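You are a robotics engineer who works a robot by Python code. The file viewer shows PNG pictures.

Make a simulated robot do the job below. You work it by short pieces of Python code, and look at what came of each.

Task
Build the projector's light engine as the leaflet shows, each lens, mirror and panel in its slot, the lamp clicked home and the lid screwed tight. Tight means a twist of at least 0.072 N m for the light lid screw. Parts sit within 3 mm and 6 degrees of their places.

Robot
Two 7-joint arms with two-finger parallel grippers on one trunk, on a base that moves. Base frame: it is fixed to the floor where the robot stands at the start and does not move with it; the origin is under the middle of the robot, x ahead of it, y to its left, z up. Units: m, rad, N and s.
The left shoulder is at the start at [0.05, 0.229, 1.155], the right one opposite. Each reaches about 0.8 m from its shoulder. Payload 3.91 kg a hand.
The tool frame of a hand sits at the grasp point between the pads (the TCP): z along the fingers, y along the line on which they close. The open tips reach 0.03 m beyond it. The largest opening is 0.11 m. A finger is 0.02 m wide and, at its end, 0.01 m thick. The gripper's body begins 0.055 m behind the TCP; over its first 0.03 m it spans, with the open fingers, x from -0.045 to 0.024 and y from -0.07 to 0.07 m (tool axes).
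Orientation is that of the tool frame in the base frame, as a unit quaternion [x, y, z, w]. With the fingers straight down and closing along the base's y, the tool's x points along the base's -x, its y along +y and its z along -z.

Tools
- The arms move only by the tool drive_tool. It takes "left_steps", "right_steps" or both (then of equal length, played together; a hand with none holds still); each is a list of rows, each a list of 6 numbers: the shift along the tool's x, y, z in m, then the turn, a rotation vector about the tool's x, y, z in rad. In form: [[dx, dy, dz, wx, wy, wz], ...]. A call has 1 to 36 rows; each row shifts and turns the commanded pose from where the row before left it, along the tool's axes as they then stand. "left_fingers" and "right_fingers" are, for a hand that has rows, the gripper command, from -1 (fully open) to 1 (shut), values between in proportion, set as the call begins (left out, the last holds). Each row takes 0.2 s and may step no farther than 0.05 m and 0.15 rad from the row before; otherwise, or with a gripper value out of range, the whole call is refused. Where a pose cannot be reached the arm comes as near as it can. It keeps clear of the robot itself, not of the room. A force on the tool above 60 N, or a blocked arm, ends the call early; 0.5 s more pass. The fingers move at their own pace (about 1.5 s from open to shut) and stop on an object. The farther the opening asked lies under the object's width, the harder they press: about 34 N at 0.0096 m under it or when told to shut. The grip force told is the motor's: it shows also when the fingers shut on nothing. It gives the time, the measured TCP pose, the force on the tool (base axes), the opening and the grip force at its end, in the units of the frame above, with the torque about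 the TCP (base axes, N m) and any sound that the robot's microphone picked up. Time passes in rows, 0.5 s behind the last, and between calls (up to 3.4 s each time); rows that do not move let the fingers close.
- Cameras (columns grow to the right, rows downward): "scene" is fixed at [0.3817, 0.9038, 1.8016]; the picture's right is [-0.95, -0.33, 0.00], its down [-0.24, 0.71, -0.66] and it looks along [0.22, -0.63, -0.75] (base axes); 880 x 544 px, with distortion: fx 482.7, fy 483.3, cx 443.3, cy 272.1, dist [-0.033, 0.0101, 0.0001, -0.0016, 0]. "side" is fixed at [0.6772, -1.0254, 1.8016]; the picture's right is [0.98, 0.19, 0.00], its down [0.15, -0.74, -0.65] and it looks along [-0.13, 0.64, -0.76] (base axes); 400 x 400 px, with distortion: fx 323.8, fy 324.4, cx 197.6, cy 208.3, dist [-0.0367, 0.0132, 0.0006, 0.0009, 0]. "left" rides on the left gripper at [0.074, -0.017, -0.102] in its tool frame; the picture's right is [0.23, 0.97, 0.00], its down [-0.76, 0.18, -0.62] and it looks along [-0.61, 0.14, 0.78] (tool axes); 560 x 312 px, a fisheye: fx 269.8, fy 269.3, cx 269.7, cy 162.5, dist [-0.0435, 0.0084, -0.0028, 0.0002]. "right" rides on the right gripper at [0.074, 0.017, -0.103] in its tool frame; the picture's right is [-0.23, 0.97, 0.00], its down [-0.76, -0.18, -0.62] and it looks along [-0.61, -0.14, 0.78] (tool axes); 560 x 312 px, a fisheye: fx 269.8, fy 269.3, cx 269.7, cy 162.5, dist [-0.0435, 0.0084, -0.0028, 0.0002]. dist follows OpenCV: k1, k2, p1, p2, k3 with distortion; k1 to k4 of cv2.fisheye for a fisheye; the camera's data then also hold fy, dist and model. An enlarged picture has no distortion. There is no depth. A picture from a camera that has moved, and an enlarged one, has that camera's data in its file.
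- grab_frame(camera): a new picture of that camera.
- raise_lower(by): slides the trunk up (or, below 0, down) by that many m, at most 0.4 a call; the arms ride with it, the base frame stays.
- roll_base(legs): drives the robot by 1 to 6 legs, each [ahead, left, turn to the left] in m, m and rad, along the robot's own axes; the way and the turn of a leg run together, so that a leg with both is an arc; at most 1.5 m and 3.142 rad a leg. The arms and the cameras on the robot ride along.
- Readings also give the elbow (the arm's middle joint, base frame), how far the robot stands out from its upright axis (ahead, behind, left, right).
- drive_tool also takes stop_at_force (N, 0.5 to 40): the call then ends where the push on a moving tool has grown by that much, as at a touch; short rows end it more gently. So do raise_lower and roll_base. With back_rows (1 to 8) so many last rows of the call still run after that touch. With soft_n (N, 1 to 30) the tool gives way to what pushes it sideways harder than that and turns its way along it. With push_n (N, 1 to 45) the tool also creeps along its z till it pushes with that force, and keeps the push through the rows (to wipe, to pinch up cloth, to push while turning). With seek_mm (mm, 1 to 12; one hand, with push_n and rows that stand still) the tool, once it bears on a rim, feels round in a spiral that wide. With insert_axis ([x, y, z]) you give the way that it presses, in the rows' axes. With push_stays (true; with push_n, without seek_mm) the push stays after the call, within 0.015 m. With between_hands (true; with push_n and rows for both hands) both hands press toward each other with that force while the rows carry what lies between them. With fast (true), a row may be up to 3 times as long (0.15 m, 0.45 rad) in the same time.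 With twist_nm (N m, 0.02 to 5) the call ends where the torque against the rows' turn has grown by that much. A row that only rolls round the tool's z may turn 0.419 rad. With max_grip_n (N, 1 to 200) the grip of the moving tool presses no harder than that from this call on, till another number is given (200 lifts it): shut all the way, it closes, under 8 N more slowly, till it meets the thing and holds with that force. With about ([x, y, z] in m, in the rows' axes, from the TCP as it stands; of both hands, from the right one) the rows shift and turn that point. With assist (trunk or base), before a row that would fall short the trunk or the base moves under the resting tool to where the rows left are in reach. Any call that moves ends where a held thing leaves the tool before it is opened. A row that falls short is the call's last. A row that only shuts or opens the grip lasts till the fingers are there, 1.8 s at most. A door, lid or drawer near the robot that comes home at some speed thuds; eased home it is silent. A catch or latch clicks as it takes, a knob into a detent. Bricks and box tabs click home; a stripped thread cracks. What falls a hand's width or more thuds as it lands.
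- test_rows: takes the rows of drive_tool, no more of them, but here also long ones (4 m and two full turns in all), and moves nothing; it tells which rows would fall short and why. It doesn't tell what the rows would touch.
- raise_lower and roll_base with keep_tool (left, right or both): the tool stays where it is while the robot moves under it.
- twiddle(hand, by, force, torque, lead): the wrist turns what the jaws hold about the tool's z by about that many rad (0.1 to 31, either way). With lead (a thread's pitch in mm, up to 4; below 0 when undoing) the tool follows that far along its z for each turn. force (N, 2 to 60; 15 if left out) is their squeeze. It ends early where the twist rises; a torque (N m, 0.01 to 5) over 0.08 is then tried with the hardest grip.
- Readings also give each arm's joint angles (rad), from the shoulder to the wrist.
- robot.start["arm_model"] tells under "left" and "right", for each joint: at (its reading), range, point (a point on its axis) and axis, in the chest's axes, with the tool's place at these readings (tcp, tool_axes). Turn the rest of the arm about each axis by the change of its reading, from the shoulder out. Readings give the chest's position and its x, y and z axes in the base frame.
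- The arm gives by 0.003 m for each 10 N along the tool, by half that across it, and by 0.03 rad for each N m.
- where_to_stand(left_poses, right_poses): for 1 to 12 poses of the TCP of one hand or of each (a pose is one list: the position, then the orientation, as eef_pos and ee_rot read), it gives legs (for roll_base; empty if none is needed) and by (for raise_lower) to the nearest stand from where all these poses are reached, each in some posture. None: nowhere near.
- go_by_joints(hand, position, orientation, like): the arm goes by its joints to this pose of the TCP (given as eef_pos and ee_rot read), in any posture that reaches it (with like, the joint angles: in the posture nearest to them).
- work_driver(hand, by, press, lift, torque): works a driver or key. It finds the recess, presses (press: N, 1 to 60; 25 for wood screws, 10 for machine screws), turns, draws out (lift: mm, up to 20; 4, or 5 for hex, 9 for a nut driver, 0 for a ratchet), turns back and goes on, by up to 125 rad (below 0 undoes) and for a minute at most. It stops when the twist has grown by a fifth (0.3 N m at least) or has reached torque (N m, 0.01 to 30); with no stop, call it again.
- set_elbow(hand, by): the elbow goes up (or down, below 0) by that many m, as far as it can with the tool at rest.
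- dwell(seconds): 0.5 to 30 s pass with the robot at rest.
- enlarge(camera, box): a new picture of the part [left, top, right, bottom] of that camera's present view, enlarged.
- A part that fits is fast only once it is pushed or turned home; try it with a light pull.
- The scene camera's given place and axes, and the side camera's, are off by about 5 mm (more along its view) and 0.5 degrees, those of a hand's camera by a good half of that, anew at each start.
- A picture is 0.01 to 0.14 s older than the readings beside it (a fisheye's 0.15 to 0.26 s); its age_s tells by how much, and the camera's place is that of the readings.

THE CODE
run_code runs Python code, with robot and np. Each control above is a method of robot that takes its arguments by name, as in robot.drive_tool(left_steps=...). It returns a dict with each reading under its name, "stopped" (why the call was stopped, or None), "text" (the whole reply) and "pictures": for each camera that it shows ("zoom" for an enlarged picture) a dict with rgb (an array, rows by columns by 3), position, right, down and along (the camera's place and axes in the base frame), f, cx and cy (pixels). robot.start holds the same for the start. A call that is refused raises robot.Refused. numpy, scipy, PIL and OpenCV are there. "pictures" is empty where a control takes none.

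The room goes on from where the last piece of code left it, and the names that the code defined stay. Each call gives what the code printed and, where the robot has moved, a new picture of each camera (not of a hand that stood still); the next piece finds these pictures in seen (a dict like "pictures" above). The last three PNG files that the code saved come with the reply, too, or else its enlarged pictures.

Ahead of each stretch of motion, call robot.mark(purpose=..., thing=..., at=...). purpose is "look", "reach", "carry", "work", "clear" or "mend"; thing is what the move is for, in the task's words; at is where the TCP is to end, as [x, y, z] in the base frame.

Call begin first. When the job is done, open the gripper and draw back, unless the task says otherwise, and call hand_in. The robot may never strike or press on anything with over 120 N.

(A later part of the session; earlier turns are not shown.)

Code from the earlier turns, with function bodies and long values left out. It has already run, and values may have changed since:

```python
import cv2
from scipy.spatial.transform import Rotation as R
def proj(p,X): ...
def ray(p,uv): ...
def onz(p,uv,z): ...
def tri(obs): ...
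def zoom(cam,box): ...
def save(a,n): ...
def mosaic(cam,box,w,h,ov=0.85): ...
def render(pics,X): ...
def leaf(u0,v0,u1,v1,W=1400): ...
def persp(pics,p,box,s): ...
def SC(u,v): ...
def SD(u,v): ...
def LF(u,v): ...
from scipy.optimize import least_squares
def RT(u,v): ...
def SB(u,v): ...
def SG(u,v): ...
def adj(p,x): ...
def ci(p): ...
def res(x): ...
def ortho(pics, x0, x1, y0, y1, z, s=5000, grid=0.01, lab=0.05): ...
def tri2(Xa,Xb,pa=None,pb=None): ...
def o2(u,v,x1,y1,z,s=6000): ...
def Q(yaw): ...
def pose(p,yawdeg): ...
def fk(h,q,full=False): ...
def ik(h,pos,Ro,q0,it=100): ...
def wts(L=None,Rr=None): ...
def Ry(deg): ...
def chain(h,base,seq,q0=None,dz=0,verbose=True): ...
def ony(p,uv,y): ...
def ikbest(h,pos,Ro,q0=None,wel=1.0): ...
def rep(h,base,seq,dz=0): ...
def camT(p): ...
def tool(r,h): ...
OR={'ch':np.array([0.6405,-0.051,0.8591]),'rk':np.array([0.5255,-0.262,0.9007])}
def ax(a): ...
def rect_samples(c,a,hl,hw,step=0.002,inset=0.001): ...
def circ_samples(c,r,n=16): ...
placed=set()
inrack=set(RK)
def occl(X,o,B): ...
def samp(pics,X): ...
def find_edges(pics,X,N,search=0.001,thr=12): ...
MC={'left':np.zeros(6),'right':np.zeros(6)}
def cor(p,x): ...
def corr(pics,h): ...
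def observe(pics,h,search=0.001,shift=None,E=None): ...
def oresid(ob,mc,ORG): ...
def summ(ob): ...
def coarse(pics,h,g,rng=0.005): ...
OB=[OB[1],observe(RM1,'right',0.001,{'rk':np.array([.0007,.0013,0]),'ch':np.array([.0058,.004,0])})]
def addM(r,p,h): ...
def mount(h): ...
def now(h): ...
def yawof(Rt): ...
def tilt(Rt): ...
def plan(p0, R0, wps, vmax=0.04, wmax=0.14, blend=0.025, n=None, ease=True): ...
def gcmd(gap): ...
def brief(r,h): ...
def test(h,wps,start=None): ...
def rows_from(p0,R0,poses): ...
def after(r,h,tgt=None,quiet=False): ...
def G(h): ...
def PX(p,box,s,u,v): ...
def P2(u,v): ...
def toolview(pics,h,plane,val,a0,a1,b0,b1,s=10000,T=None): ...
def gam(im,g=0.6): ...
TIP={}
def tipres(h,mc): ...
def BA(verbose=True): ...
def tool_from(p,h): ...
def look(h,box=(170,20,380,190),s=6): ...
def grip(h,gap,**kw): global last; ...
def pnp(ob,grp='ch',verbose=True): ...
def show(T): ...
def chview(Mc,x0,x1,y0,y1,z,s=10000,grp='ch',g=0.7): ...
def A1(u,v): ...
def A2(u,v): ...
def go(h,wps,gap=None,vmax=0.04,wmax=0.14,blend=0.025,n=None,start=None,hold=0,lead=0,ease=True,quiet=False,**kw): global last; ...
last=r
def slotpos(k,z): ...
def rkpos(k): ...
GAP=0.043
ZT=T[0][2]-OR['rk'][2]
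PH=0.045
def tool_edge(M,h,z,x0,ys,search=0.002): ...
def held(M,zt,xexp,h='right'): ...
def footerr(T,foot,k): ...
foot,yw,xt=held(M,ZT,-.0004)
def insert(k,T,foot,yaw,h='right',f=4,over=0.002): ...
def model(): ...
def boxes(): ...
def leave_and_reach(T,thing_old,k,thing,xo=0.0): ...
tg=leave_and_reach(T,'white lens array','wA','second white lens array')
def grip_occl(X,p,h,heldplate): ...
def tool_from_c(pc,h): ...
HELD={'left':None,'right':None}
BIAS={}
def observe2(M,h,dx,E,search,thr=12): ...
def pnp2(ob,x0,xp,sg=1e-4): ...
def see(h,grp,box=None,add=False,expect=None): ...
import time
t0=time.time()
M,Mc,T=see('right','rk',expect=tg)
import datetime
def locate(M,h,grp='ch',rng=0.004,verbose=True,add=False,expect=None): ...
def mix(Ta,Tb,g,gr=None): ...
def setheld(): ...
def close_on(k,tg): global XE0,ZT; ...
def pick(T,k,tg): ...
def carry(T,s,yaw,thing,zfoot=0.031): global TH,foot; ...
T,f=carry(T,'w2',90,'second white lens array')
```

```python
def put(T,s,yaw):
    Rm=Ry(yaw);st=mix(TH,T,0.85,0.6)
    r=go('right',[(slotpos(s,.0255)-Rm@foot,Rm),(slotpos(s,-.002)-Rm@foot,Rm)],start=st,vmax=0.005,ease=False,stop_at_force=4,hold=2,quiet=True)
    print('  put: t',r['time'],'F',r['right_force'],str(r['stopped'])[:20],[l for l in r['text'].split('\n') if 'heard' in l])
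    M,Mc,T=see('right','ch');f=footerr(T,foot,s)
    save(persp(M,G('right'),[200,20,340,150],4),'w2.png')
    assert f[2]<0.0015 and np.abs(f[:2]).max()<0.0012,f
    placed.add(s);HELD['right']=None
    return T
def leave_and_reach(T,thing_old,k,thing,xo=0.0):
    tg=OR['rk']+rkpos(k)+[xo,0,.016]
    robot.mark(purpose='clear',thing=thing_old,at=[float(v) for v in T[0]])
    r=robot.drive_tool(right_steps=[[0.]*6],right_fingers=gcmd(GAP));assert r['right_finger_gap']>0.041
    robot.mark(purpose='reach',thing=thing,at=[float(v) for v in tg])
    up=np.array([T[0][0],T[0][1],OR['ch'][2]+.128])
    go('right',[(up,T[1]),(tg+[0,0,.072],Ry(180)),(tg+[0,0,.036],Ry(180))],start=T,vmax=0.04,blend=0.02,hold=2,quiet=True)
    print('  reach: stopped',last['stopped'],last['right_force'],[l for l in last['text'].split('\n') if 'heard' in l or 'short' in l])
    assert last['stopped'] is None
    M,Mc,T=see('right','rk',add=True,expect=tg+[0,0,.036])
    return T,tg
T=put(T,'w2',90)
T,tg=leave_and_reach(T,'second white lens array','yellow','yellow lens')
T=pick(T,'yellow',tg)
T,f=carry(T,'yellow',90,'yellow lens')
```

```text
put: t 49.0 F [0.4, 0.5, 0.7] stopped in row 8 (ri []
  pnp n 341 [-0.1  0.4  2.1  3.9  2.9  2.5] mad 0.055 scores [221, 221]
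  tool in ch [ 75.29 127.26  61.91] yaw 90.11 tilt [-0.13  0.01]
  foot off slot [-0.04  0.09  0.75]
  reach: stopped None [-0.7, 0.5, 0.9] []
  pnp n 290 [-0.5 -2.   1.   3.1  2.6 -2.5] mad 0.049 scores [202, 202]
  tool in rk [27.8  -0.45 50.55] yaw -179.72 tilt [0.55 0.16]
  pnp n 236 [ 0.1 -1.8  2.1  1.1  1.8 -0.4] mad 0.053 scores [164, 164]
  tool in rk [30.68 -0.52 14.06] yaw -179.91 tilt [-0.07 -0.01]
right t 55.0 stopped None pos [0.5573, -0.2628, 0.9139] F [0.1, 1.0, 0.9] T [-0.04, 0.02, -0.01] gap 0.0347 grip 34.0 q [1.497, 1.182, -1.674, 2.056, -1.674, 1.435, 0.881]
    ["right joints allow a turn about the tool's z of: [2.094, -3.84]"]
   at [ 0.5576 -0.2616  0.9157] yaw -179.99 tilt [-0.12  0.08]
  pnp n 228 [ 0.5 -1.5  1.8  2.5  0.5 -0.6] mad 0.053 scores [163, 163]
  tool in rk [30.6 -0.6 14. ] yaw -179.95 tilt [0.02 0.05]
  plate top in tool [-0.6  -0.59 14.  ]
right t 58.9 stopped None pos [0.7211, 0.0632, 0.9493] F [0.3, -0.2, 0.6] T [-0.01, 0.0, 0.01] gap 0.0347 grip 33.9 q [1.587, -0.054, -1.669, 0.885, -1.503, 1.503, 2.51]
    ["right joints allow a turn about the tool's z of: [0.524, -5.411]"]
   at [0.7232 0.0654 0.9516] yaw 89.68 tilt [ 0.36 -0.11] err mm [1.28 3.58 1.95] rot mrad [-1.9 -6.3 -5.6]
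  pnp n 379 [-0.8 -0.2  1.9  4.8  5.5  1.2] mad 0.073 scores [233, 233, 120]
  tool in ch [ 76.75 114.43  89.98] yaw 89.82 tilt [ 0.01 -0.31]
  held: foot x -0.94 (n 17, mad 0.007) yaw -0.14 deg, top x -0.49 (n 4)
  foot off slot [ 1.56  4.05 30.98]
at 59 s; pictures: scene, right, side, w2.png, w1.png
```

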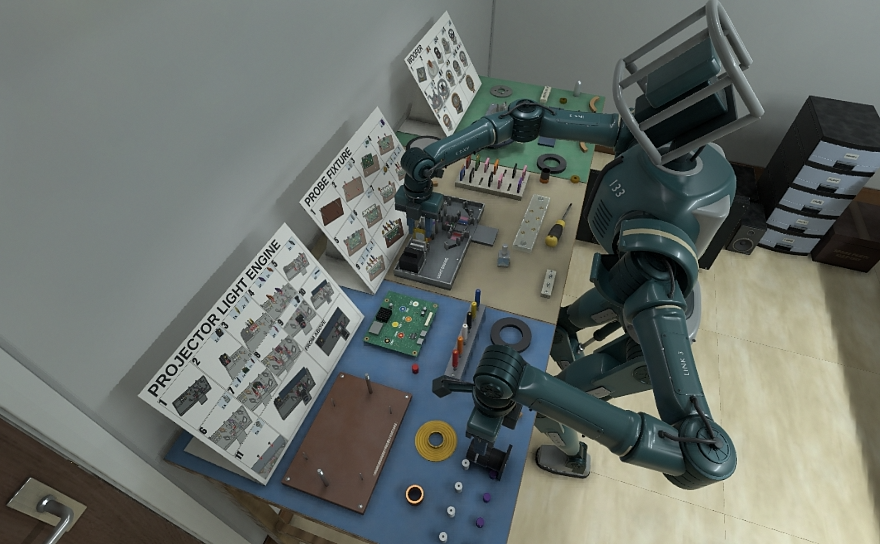

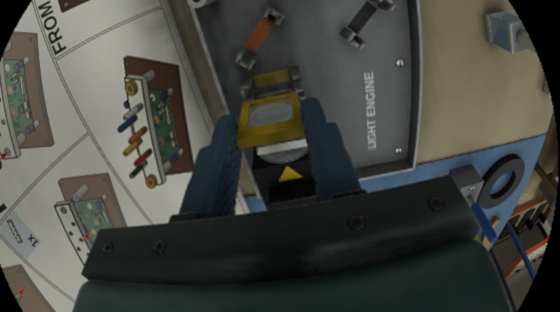

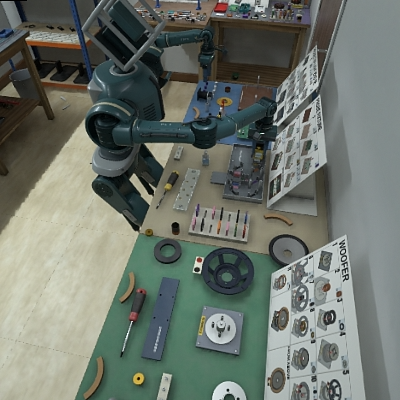

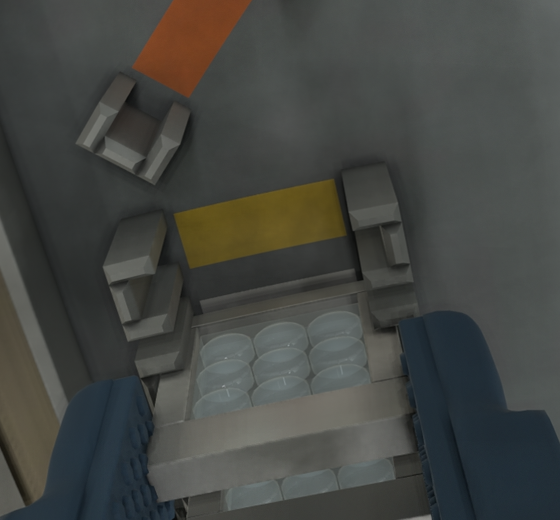

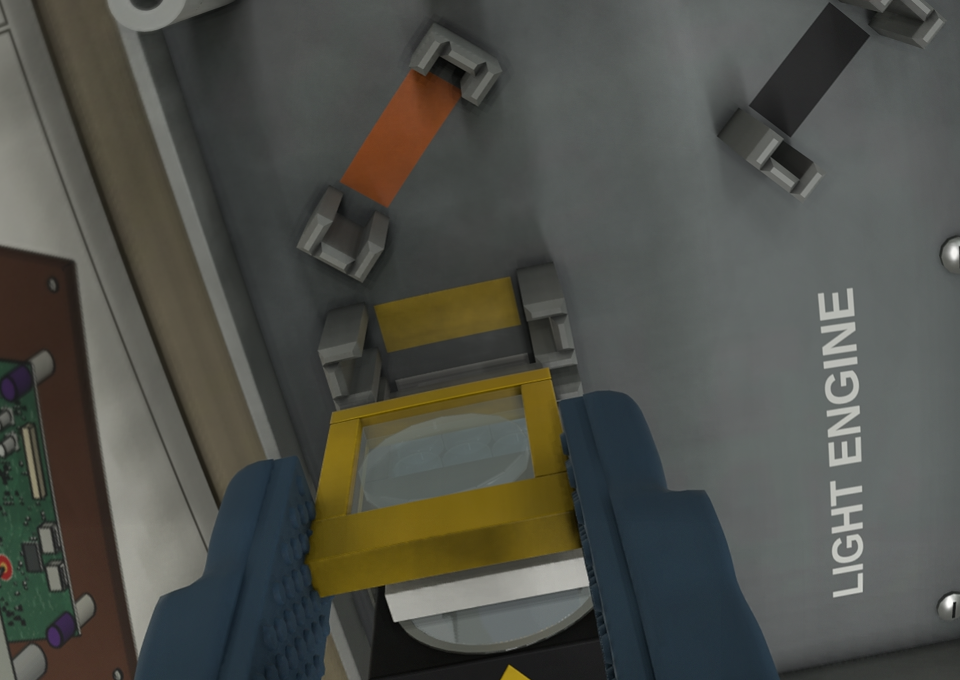

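```python
M,Mc,T=see('right','ch');footerr(T,foot,'yellow')
C={'right':(T[0].copy(),mix(TH,T,1,0.5)[1])}
def mv(h,wps,**kw):
    r=go(h,wps,start=C[h],**kw);C[h]=(np.array(wps[-1][0],float),wps[-1][1]);return r
def upd(h,T,g=0.7,gr=0.25): C[h]=mix(C[h],T,g,gr)
def put(T,s,yaw):
    Rm=Ry(yaw);f=T[0]+T[1]@foot-slotpos(s,0)
    def aim():
        # shift the commanded pose so that its foot stands where the foot is seen
        fc=C['right'][0]+C['right'][1]@foot;ft=T[0]+T[1]@foot
        C['right']=(C['right'][0]+0.85*(ft-fc),C['right'][1])
    aim()
    if np.linalg.norm(f[:2])>0.002:
        mv('right',[(slotpos(s,.0258)-Rm@foot,Rm)],n=2,ease=False,hold=2,quiet=True)
        M,Mc,T=see('right','ch',expect=C['right'][0]);f=footerr(T,foot,s);upd('right',T,0,0.15);aim()
        assert np.linalg.norm(f[:2])<0.0015
        wps=[(slotpos(s,.021)-Rm@foot,Rm)]
    else: wps=[(slotpos(s,.0255)-Rm@foot,Rm)]
    r=mv('right',wps+[(slotpos(s,-.002)-Rm@foot,Rm)],vmax=0.005,ease=False,stop_at_force=4,hold=2,quiet=True)
    print('  put: t',r['time'],'F',r['right_force'],str(r['stopped'])[:20],[l for l in r['text'].split('\n') if 'heard' in l])
    M,Mc,T=see('right','ch');f=footerr(T,foot,s);upd('right',T,1.0,0.2)
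    save(persp(M,G('right'),[200,20,340,150],4),'w2.png')
    assert f[2]<0.0015 and np.abs(f[:2]).max()<0.0012,f
    placed.add(s);HELD['right']=None
    return T
def leave_and_reach(T,thing_old,k,thing,xo=0.0):
    tg=OR['rk']+rkpos(k)+[xo,0,.016]
    robot.mark(purpose='clear',thing=thing_old,at=[float(v) for v in T[0]])
    r=robot.drive_tool(right_steps=[[0.]*6],right_fingers=gcmd(GAP));assert r['right_finger_gap']>0.041
    robot.mark(purpose='reach',thing=thing,at=[float(v) for v in tg])
    p,Rc=C['right'];up=np.array([p[0],p[1],OR['ch'][2]+.128])
    mv('right',[(up,Rc),(tg+[0,0,.072],Ry(180)),(tg+[0,0,.036],Ry(180))],vmax=0.04,blend=0.02,hold=2,quiet=True)
    print('  reach: stopped',last['stopped'],last['right_force'],[l for l in last['text'].split('\n') if 'heard' in l or 'short' in l])
    assert last['stopped'] is None
    M,Mc,T=see('right','rk',add=True,expect=tg+[0,0,.036]);upd('right',T,0.65)
    return T,tg
def pick(T,k,tg):
    mv('right',[(tg,Ry(180))],vmax=0.02,blend=0.006,hold=2,quiet=True)
    M,Mc,T=see('right','rk',expect=tg);e=T[0]-tg;upd('right',T,0.6)
    save(gam(toolview(M,'right','z',T[0][2]-OR['rk'][2],-.04,.04,-.02,.02)),'w1.png')
    assert abs(e[1])<0.0016 and abs(e[0])<0.0016 and abs(e[2])<0.0025,e
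    return close_on(k,tg)
def carry(T,s,yaw,thing,zfoot=0.031):
    global foot,TH
    foot=np.array([XE0,.0002,ZT+PH]);Rm=Ry(yaw);TH=(slotpos(s,zfoot)-Rm@foot,Rm)
    robot.mark(purpose='carry',thing=thing,at=[float(v) for v in slotpos(s,0)-Rm@foot])
    p,Rc=C['right']
    mv('right',[(p+[0,0,.09],Rc),(slotpos(s,.088)-Rm@foot,Rm),TH],vmax=0.04,hold=2,quiet=True)
    print('  carry: stopped',last['stopped'],last['right_force'],last['right_finger_gap'],[l for l in last['text'].split('\n') if 'heard' in l or 'short' in l])
    M,Mc,T=see('right','ch',add=True,expect=TH[0]);upd('right',T,0.0)
    save(persp(M,G('right'),[160,0,400,170],4),'w1.png')
    foot,yw,xt=held(M,ZT,XE0);f=footerr(T,foot,s)
    return T,f
T=put(T,'yellow',90)
T,tg=leave_and_reach(T,'yellow lens','orange','orange dichroic mirror')
T=pick(T,'orange',tg)
T,f=carry(T,'orange',135,'orange dichroic mirror')
```

```text
pnp n 379 [-0.9 -0.2  1.9  4.9  5.6  1.3] mad 0.074 scores [232, 232]
  tool in ch [ 76.76 114.43  89.97] yaw 89.82 tilt [ 0.   -0.31]
  foot off slot [ 1.57  4.05 30.97]
  pnp n 383 [ 0.4 -0.4  3.2  2.8  4.4  1.8] mad 0.065 scores [238, 238]
  tool in ch [ 75.2  108.43  85.18] yaw 89.85 tilt [-0.08  0.12]
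  foot off slot [-0.07 -1.5  26.19]
Traceback (most recent call last):
  File "code52", line 54, in <module>
    T=put(T,'yellow',90)
  File "code52", line 16, in put
    assert np.linalg.norm(f[:2])<0.0015
           ^^^^^^^^^^^^^^^^^^^^^^^^^^^^
AssertionError
at 60 s; pictures: scene, right, side, 755_zoom.png, 756_zoom.png, 757_zoom.png
```

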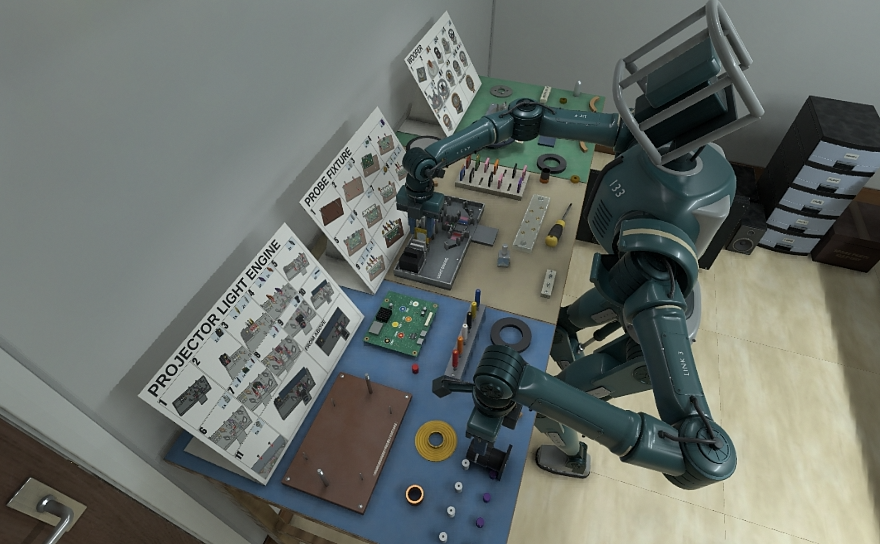

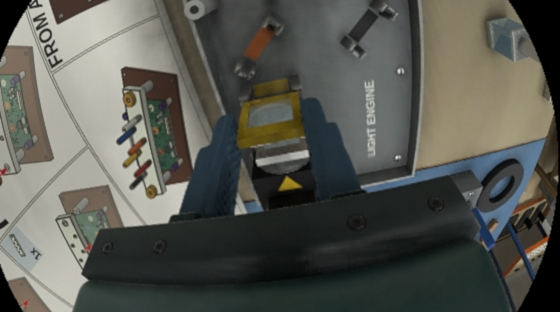

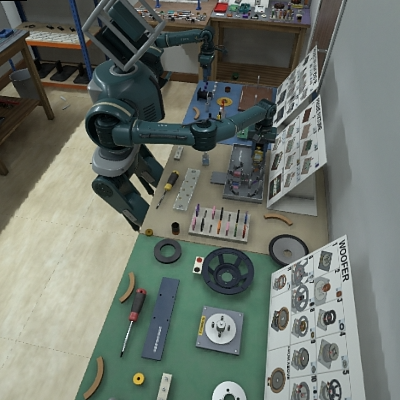

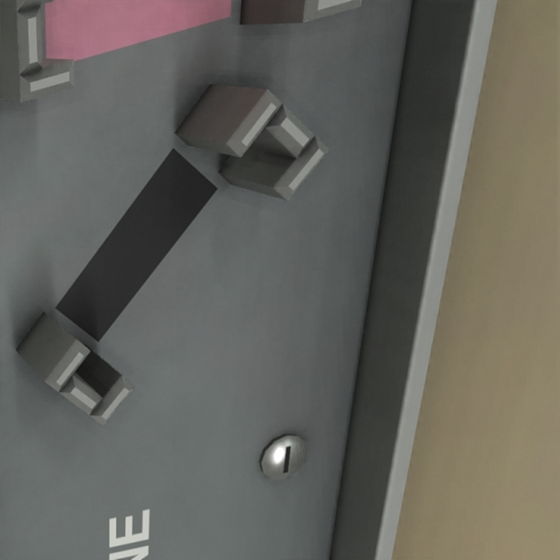

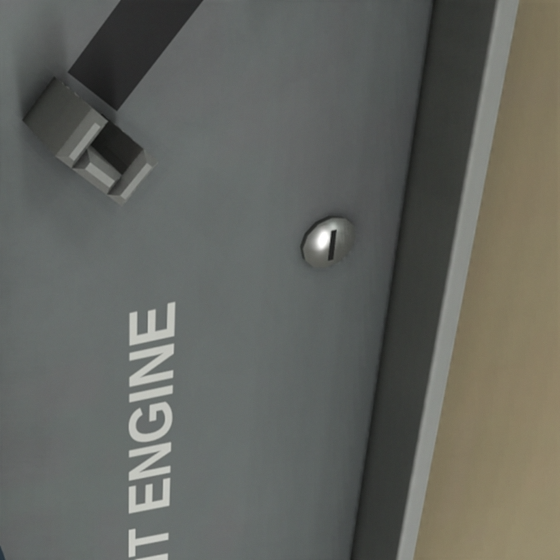

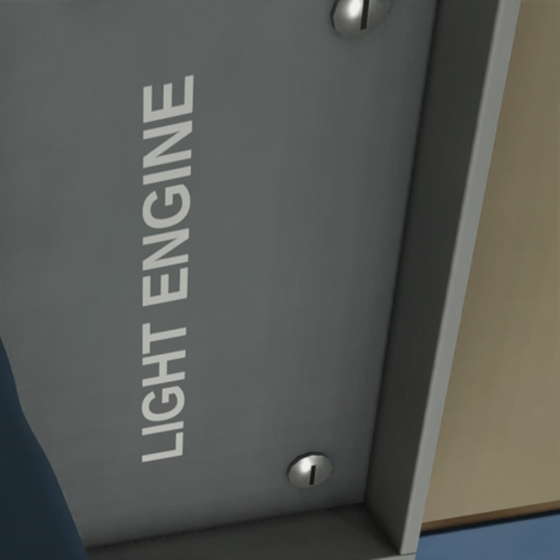

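```python
def finish_put(s,yaw,zmid=.0215):
    Rm=Ry(yaw)
    r=mv('right',[(slotpos(s,zmid)-Rm@foot,Rm),(slotpos(s,-.002)-Rm@foot,Rm)],vmax=0.005,ease=False,stop_at_force=4,hold=2,quiet=True)
    print('  put: t',r['time'],'F',r['right_force'],str(r['stopped'])[:20],[l for l in r['text'].split('\n') if 'heard' in l])
    M,Mc,T=see('right','ch');f=footerr(T,foot,s);upd('right',T,1.0,0.2)
    save(persp(M,G('right'),[200,20,340,150],4),'w2.png')
    assert f[2]<0.0015 and np.abs(f[:2]).max()<0.0012,f
    placed.add(s);HELD['right']=None
    return T
def aim(T,g):
    fc=C['right'][0]+C['right'][1]@foot;ft=T[0]+T[1]@foot
    C['right']=(C['right'][0]+g*(ft-fc),C['right'][1])
def put(T,s,yaw):
    Rm=Ry(yaw);f=T[0]+T[1]@foot-slotpos(s,0);aim(T,0.65)
    if np.linalg.norm(f[:2])>0.0022:
        mv('right',[(slotpos(s,.0265)-Rm@foot,Rm)],n=2,ease=False,hold=2,quiet=True)
        M,Mc,T=see('right','ch',expect=C['right'][0]);f=footerr(T,foot,s);upd('right',T,0,0.15);aim(T,0.55)
        save(persp(M,G('right'),[200,20,340,150],4),'w2.png')
        assert np.linalg.norm(f[:2])<0.002
        return finish_put(s,yaw,.023)
    return finish_put(s,yaw,.0255)
C['right']=(C['right'][0]+[0,0.0005,0],C['right'][1])
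print((C['right'][0]+C['right'][1]@foot-slotpos('yellow',0))*1000)
T=finish_put('yellow',90,.023)
T,tg=leave_and_reach(T,'yellow lens','orange','orange dichroic mirror')
T=pick(T,'orange',tg)
T,f=carry(T,'orange',135,'orange dichroic mirror')
```

```text
[-0.06400288 -0.77428394 26.13034429]
  put: t 61.9 F [0.7, 0.8, 0.0] stopped in row 8 (ri []
  pnp n 299 [-0.8 -0.9  3.3  4.3  3.3  1.4] mad 0.048 scores [201, 200]
  tool in ch [ 74.54 109.86  59.59] yaw 90.00 tilt [0.11 0.48]
  foot off slot [-0.54  0.3   0.6 ]
  reach: stopped None [-0.4, -0.3, -0.5] []
  pnp n 264 [-0.5 -0.2  2.5  8.1  0.3  2.8] mad 0.044 scores [193, 192]
  tool in rk [ 88.29 -64.97  49.8 ] yaw -179.96 tilt [0.49 0.28]
  pnp n 263 [ 0.7 -0.7  1.1  3.4  1.2  0.6] mad 0.037 scores [200, 200]
  tool in rk [ 89.91 -64.58  14.16] yaw -179.84 tilt [0.22 0.34]
right t 67.7 stopped None pos [0.6171, -0.3267, 0.9134] F [-0.2, 0.4, -0.3] T [0.06, -0.02, 0.01] gap 0.035 grip 34.3 q [1.531, 1.164, -1.676, 1.752, -1.606, 1.429, 0.586]
    ["right joints allow a turn about the tool's z of: [2.269, -3.491]"]
   at [ 0.6171 -0.3253  0.9151] yaw -179.84 tilt [0.07 0.48]
  pnp n 252 [ 0.7 -1.1  1.5  3.9  1.1  0.7] mad 0.041 scores [192, 192]
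  tool in rk [ 90.06 -64.58  13.68] yaw -179.84 tilt [0.27 0.35]
  plate top in tool [-0.12 -0.5  13.69]
  carry: stopped None [-0.7, 0.0, 0.4] 0.035 []
  pnp n 320 [-1.   0.3  2.5  5.7  5.1 -0.9] mad 0.063 scores [198, 197]
  tool in ch [74.37 76.52 91.26] yaw 135.23 tilt [ 0.08 -0.15]
  held: foot x -0.69 (n 17, mad 0.008) yaw -0.53 deg, top x -0.14 (n 8)
  foot off slot [-1.18  1.7  32.58]
at 71 s; pictures: scene, right, side, w2.png, w1.png
```

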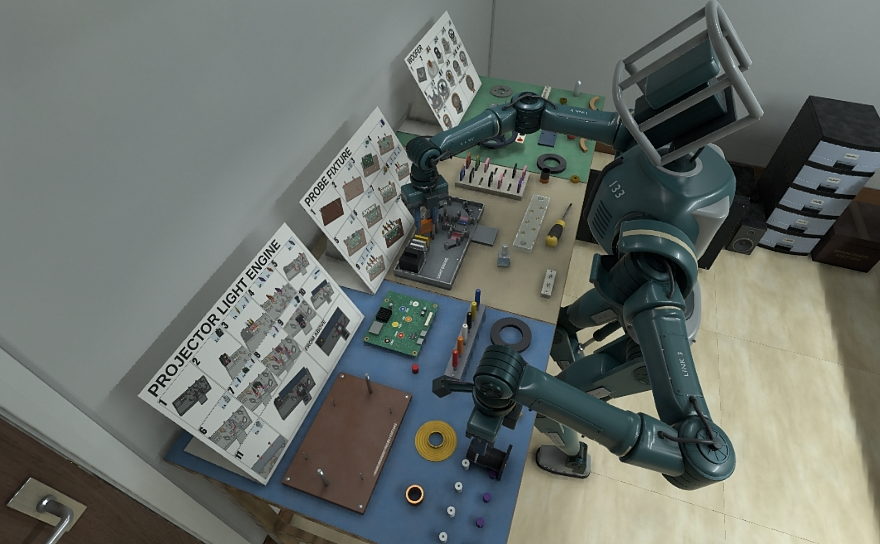

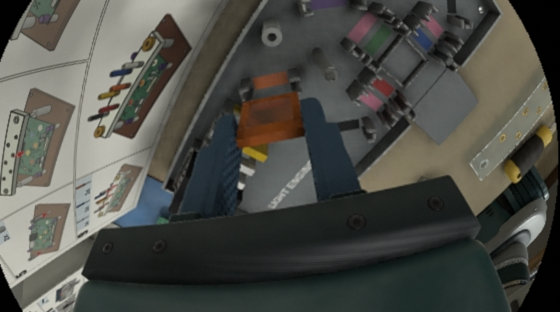

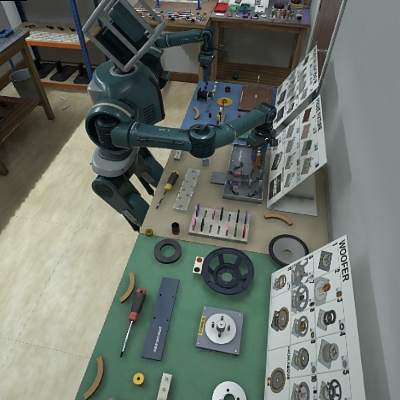

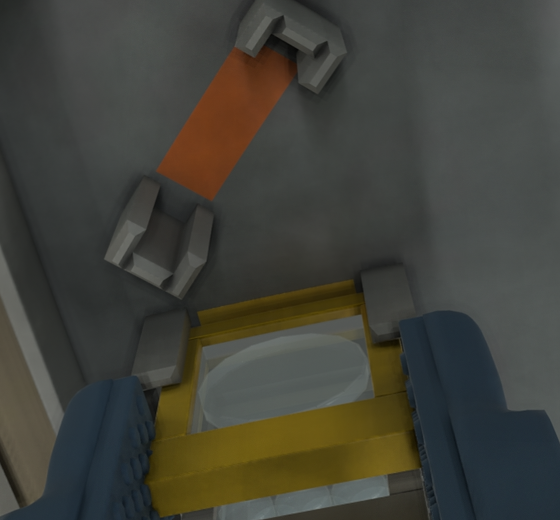

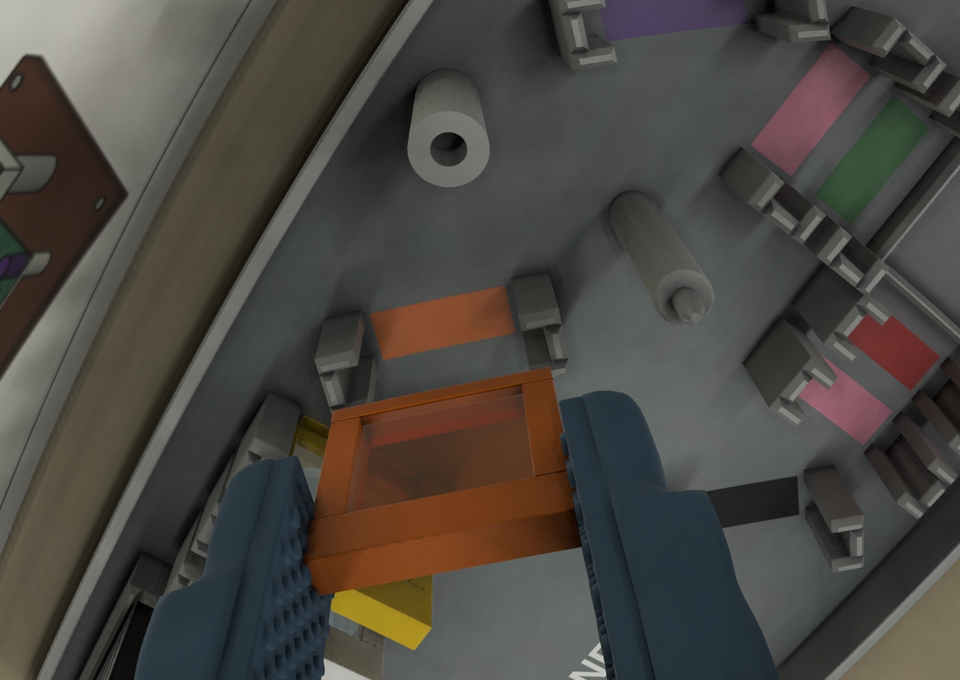

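```python
T=put(T,'orange',135)
T,tg=leave_and_reach(T,'orange dichroic mirror','purple','purple dichroic mirror')
T=pick(T,'purple',tg)
T,f=carry(T,'purple',135,'purple dichroic mirror')
```

```text
put: t 72.6 F [-2.0, 1.1, -0.6] stopped in row 5 (ri []
  pnp n 279 [0.2 1.  2.4 6.  3.6 0.5] mad 0.056 scores [185, 185]
  tool in ch [75.98 75.32 77.24] yaw 135.24 tilt [-0.16  0.04]
  foot off slot [ 0.19  0.71 18.56]
Traceback (most recent call last):
  File "code54", line 1, in <module>
    T=put(T,'orange',135)
  File "code53", line 21, in put
    return finish_put(s,yaw,.0255)
  File "code53", line 7, in finish_put
    assert f[2]<0.0015 and np.abs(f[:2]).max()<0.0012,f
           ^^^^^^^^^^^^^^^^^^^^^^^^^^^^^^^^^^^^^^^^^^
AssertionError: [0.000186   0.00070681 0.01856101]
at 73 s; pictures: scene, right, side, w2.png
```

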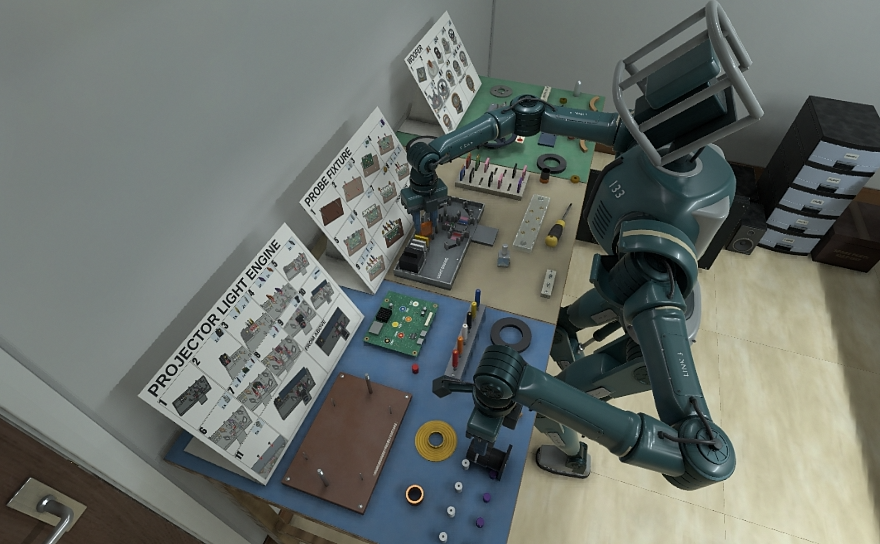

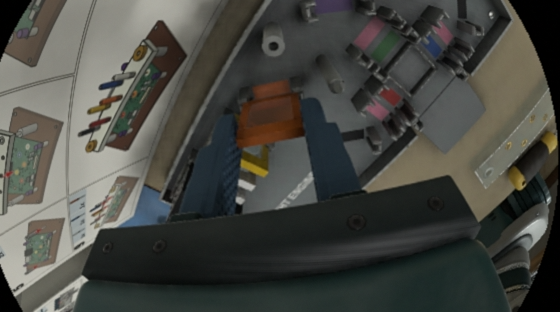

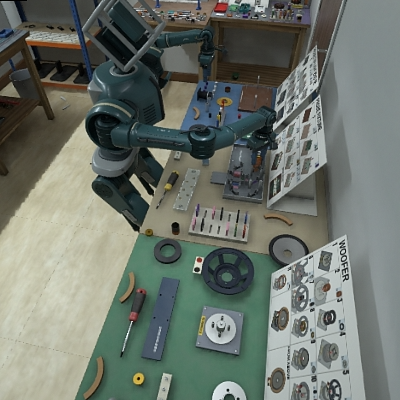

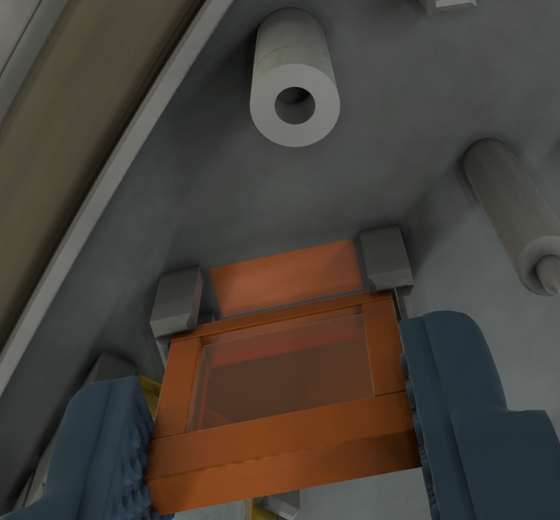

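```python
M,Mc,T=see('right','ch');f2,yw,xt=held(M,ZT,XE0);footerr(T,f2,'orange')
def resume(s,yaw,T,gain=0.00025,fmax=6):
    F=np.array(last['right_force']);F[2]=0
    p,Rc=C['right'];z=(T[0]+T[1]@foot-slotpos(s,0))[2]
    p1=p+F*gain+[0,0,-.002]
    r=mv('right',[(p1,Rc),(p1-[0,0,z],Rc)],vmax=0.005,ease=False,stop_at_force=fmax,hold=2,quiet=True)
    print('  put: t',r['time'],'F',r['right_force'],str(r['stopped'])[:20],[l for l in r['text'].split('\n') if 'heard' in l])
    M,Mc,T=see('right','ch');f=footerr(T,foot,s);upd('right',T,1.0,0.2)
    save(persp(M,G('right'),[200,20,340,150],4),'w2.png')
    return T,f
T,f=resume('orange',135,T)
```

```text
pnp n 278 [0.3 1.1 2.4 6.1 3.6 0.5] mad 0.056 scores [184, 184]
  tool in ch [75.98 75.32 77.25] yaw 135.24 tilt [-0.16  0.04]
  held: foot x -0.76 (n 16, mad 0.237) yaw -0.47 deg, top x -0.06 (n 8)
  foot off slot [ 0.14  0.76 18.57]
  put: t 74.2 F [-3.4, -0.1, 3.1] None []
  pnp n 240 [-0.1 -0.2  1.6  7.3  4.  -1.5] mad 0.056 scores [160, 160]
  tool in ch [75.66 75.5  59.58] yaw 135.27 tilt [ 0.08 -0.23]
  foot off slot [0.11 0.61 0.89]
at 74 s; pictures: scene, right, side, w2.png
```

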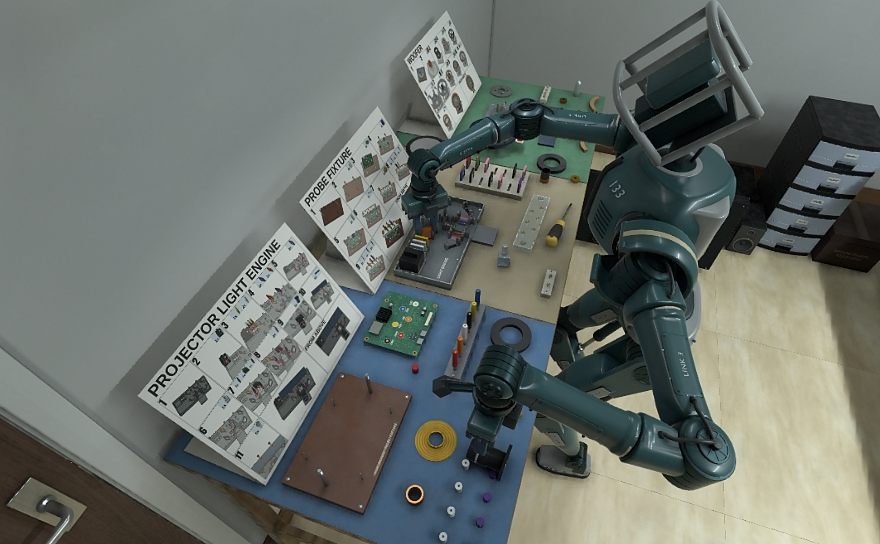

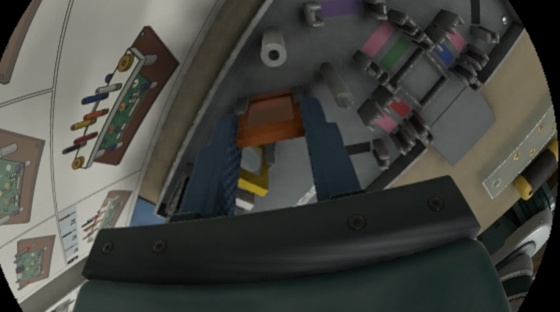

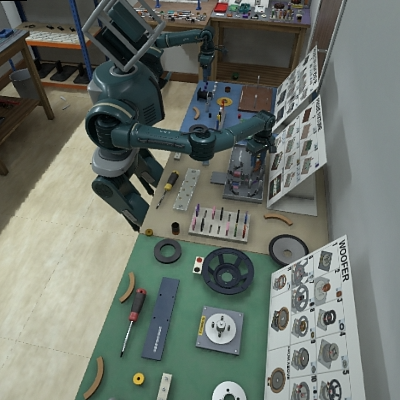

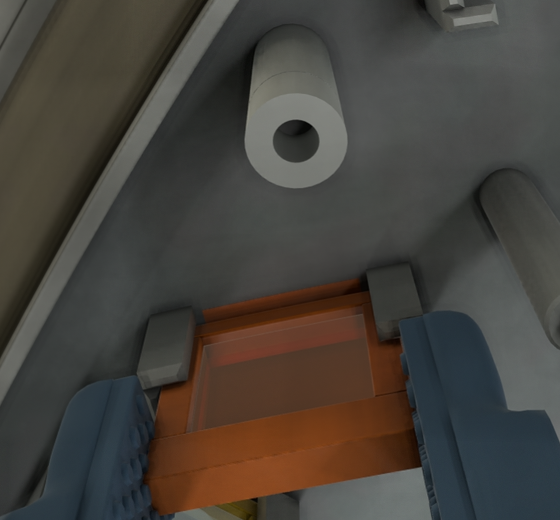

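```python
def finish_put(s,yaw,zmid=.0215):
    Rm=Ry(yaw)
    r=mv('right',[(slotpos(s,zmid)-Rm@foot,Rm),(slotpos(s,-.0015)-Rm@foot,Rm)],vmax=0.005,ease=False,stop_at_force=6.5,hold=2,quiet=True)
    print('  put: t',r['time'],'F',r['right_force'],str(r['stopped'])[:20],[l for l in r['text'].split('\n') if 'heard' in l])
    M,Mc,T=see('right','ch');f=footerr(T,foot,s);upd('right',T,1.0,0.2)
    globals()['T']=T
    save(persp(M,G('right'),[200,20,340,150],4),'w2.png')
    assert f[2]<0.0015 and np.abs(f[:2]).max()<0.0013,f
    done(s);return T
def done(s):
    F=np.array(last['right_force']);F[2]-=0.3
    C['right']=(C['right'][0]-F*np.array([.0002,.0002,.0005]),C['right'][1])
    placed.add(s);HELD['right']=None
done('orange')
T,tg=leave_and_reach(T,'orange dichroic mirror','purple','purple dichroic mirror')
T=pick(T,'purple',tg)
T,f=carry(T,'purple',135,'purple dichroic mirror')
```

```text
reach: stopped None [0.6, -0.4, 0.3] []
  pnp n 222 [ 0.5 -1.6  1.3  3.6  1.6 -0.8] mad 0.053 scores [158, 157]
  tool in rk [-0.13 -1.05 51.12] yaw 179.89 tilt [0.15 0.31]
  pnp n 218 [ 0.9 -0.8  1.6 -0.  -0.4 -0.4] mad 0.056 scores [149, 149]
  tool in rk [-1.83  0.67 14.98] yaw 179.76 tilt [-0.01  0.28]
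Traceback (most recent call last):
  File "code56", line 16, in <module>
    T=pick(T,'purple',tg)
  File "code52", line 41, in pick
    assert abs(e[1])<0.0016 and abs(e[0])<0.0016 and abs(e[2])<0.0025,e
           ^^^^^^^^^^^^^^^^^^^^^^^^^^^^^^^^^^^^^^^^^^^^^^^^^^^^^^^^^^
AssertionError: [-0.00182954  0.0006696  -0.00102462]
at 80 s; pictures: scene, right, side, w1.png
```

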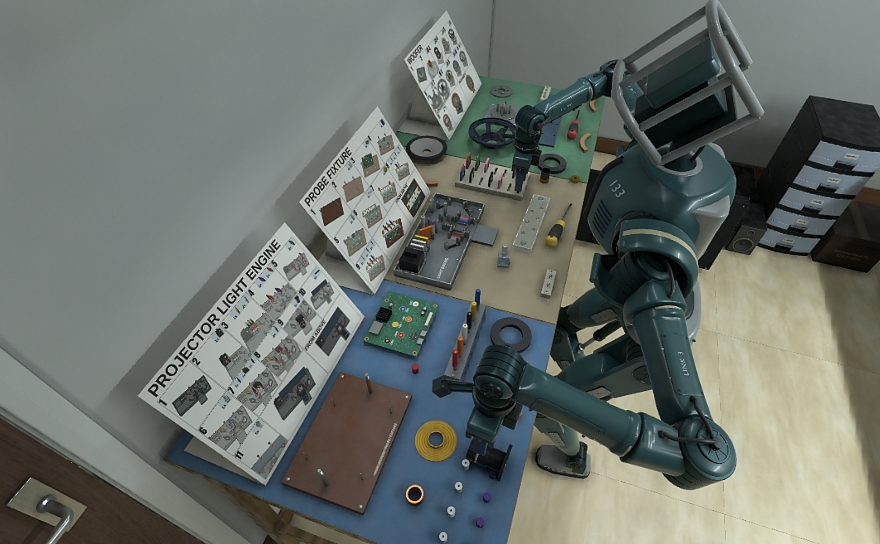

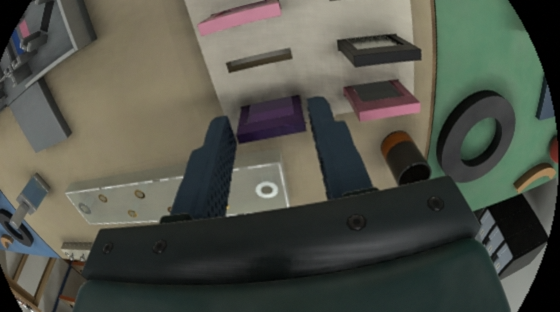

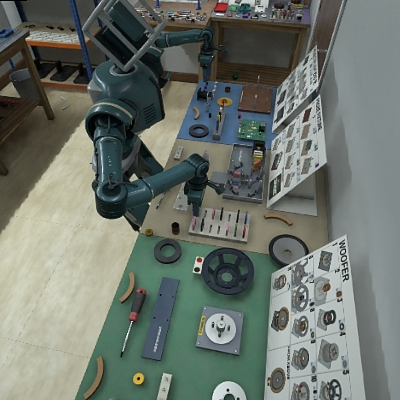

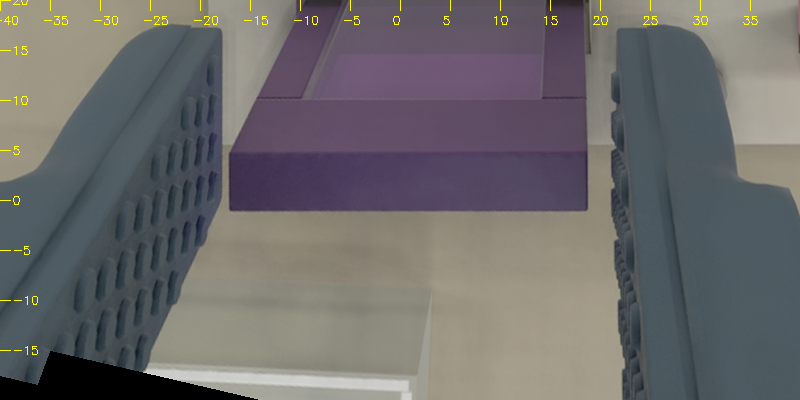

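```python
def pick(T,k,tg):
    mv('right',[(tg,Ry(180))],vmax=0.02,blend=0.006,hold=2,quiet=True)
    M,Mc,T=see('right','rk',expect=tg);e=T[0]-tg;upd('right',T,0.6)
    save(gam(toolview(M,'right','z',T[0][2]-OR['rk'][2],-.04,.04,-.02,.02)),'w1.png')
    assert abs(e[1])<0.0017 and abs(e[0])<0.0022 and abs(e[2])<0.0025,e
    return close_on(k,tg)
tg=OR['rk']+rkpos('purple')+[0,0,.016]
T=close_on('purple',tg)
T,f=carry(T,'purple',135,'purple dichroic mirror')
```

```text
right t 80.4 stopped None pos [0.5248, -0.2617, 0.9153] F [0.4, -0.6, 0.8] T [0.0, -0.02, 0.0] gap 0.0348 grip 33.8 q [1.506, 1.258, -1.679, 2.182, -1.682, 1.44, 0.934]
    ["right joints allow a turn about the tool's z of: [1.92, -3.84]"]
   at [ 0.5259 -0.2603  0.9161] yaw 179.76 tilt [-0.01  0.23]
  pnp n 213 [ 1.  -1.2  1.6  1.1 -0.9 -0.5] mad 0.051 scores [146, 146]
  tool in rk [-1.47  0.51 14.7 ] yaw 179.75 tilt [0.06 0.28]
  plate top in tool [ 1.46  0.58 14.7 ]
  carry: stopped None [-0.4, -0.5, -1.0] 0.0348 []
  pnp n 278 [-0.7  1.   2.5 10.3  5.4  1.4] mad 0.052 scores [179, 179]
  tool in ch [73.75  0.69 90.81] yaw 134.85 tilt [ 0.19 -0.39]
  held: foot x 1.05 (n 17, mad 0.027) yaw -0.13 deg, top x 1.53 (n 8)
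  foot off slot [-0.45 -0.61 31.13]
at 84 s; pictures: scene, right, side, w1.png
```

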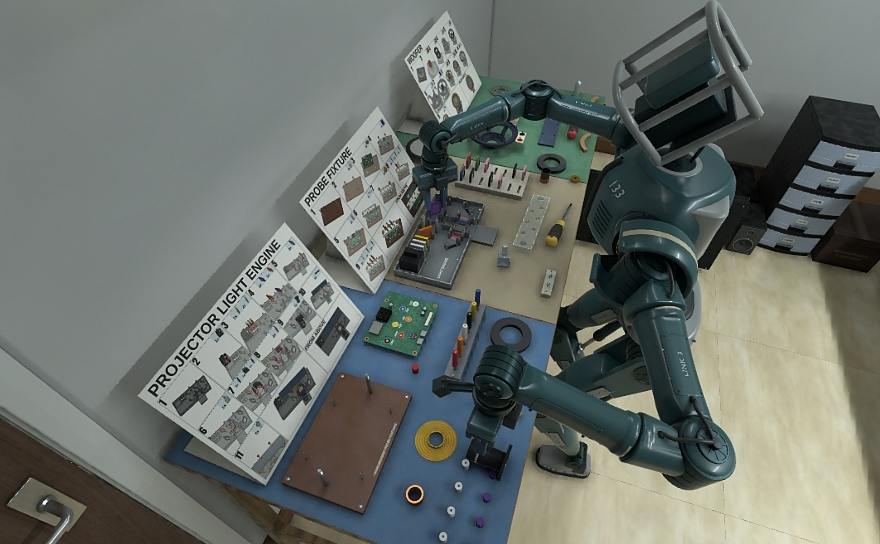

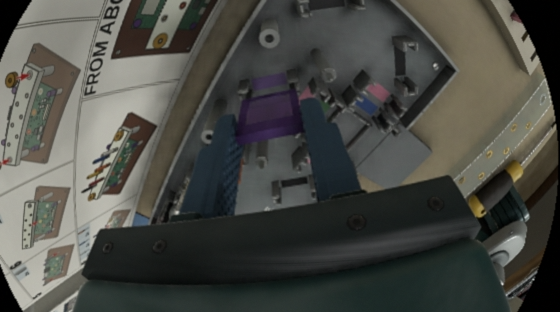

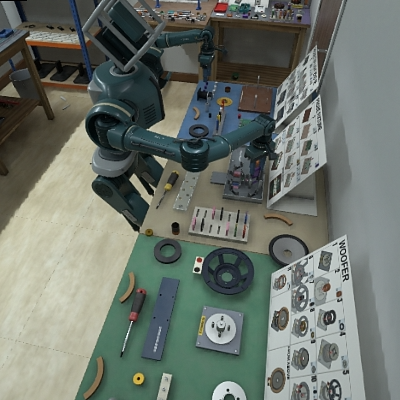

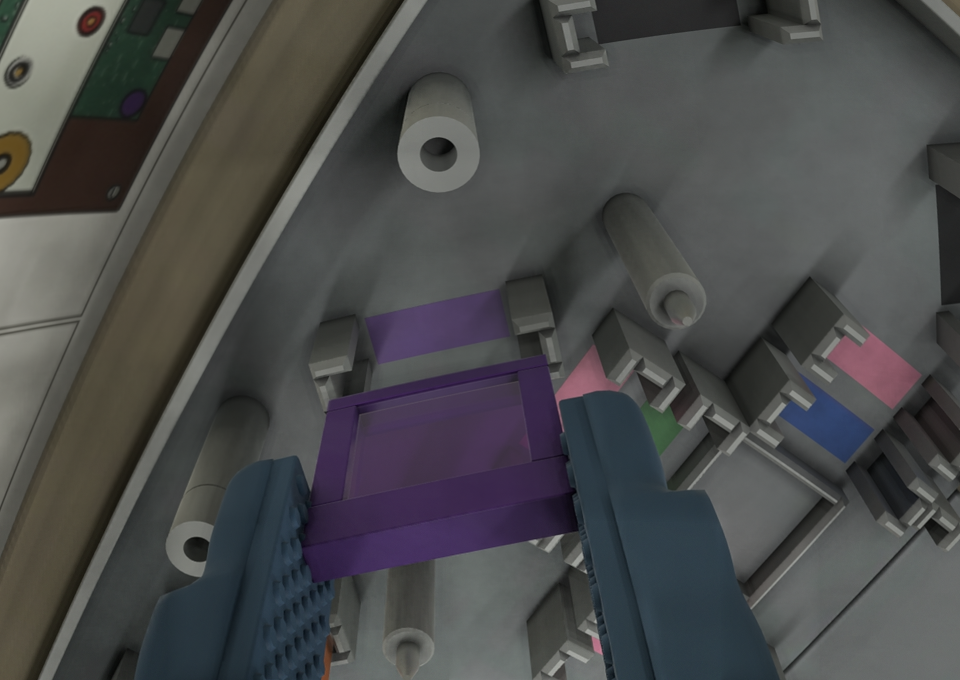

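```python
T=put(T,'purple',135)
T,tg=leave_and_reach(T,'purple dichroic mirror','mB','black mirror')
T=pick(T,'mB',tg)
T,f=carry(T,'m1',135,'black mirror')
```

```text
put: t 85.5 F [-0.3, 0.6, 5.2] None []
  pnp n 198 [-0.2  1.1  2.6  9.8  4.7  0.8] mad 0.051 scores [130, 130]
  tool in ch [74.07  1.75 60.01] yaw 134.90 tilt [ 0.25 -0.42]
  foot off slot [-0.07  0.42  0.32]
  reach: stopped None [0.9, -1.0, -0.1] []
  pnp n 283 [ 1.1 -0.8  0.9  2.9  1.1 -1.4] mad 0.036 scores [209, 209, 142]
  tool in rk [152.    -1.27  49.91] yaw 179.82 tilt [-0.1   0.57]
  pnp n 232 [-0.9  0.3  0.7  3.5 -1.  -1.7] mad 0.044 scores [164, 164]
  tool in rk [149.43   0.8   16.15] yaw -179.86 tilt [0.2  0.02]
right t 90.9 stopped None pos [0.6771, -0.26, 0.9158] F [-0.1, 0.2, 0.7] T [-0.01, 0.01, 0.03] gap 0.0347 grip 33.7 q [1.532, 0.888, -1.662, 1.545, -1.592, 1.45, 0.656]
    ["right joints allow a turn about the tool's z of: [2.269, -3.665]"]
   at [ 0.6766 -0.2617  0.9162] yaw -179.89 tilt [-0.02 -0.04]
  pnp n 229 [-0.4 -1.   1.1  3.8 -1.2 -1.9] mad 0.045 scores [162, 162]
  tool in rk [150.     0.3   15.12] yaw -179.85 tilt [0.22 0.03]
  plate top in tool [-0.06  0.31 15.12]
  carry: stopped None [0.4, -0.4, -0.4] 0.0347 []
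  pnp n 240 [-0.6 -0.3  0.1  1.5  3.2  1.8] mad 0.038 scores [165, 165, 89]
  tool in ch [-1.05 74.74 93.74] yaw 134.89 tilt [-0.39 -0.13]
  held: foot x -0.60 (n 17, mad 0.014) yaw -0.24 deg, top x -0.02 (n 8)
  foot off slot [-2.03 -0.12 33.62]
at 94 s; pictures: scene, right, side, w2.png, w1.png
```

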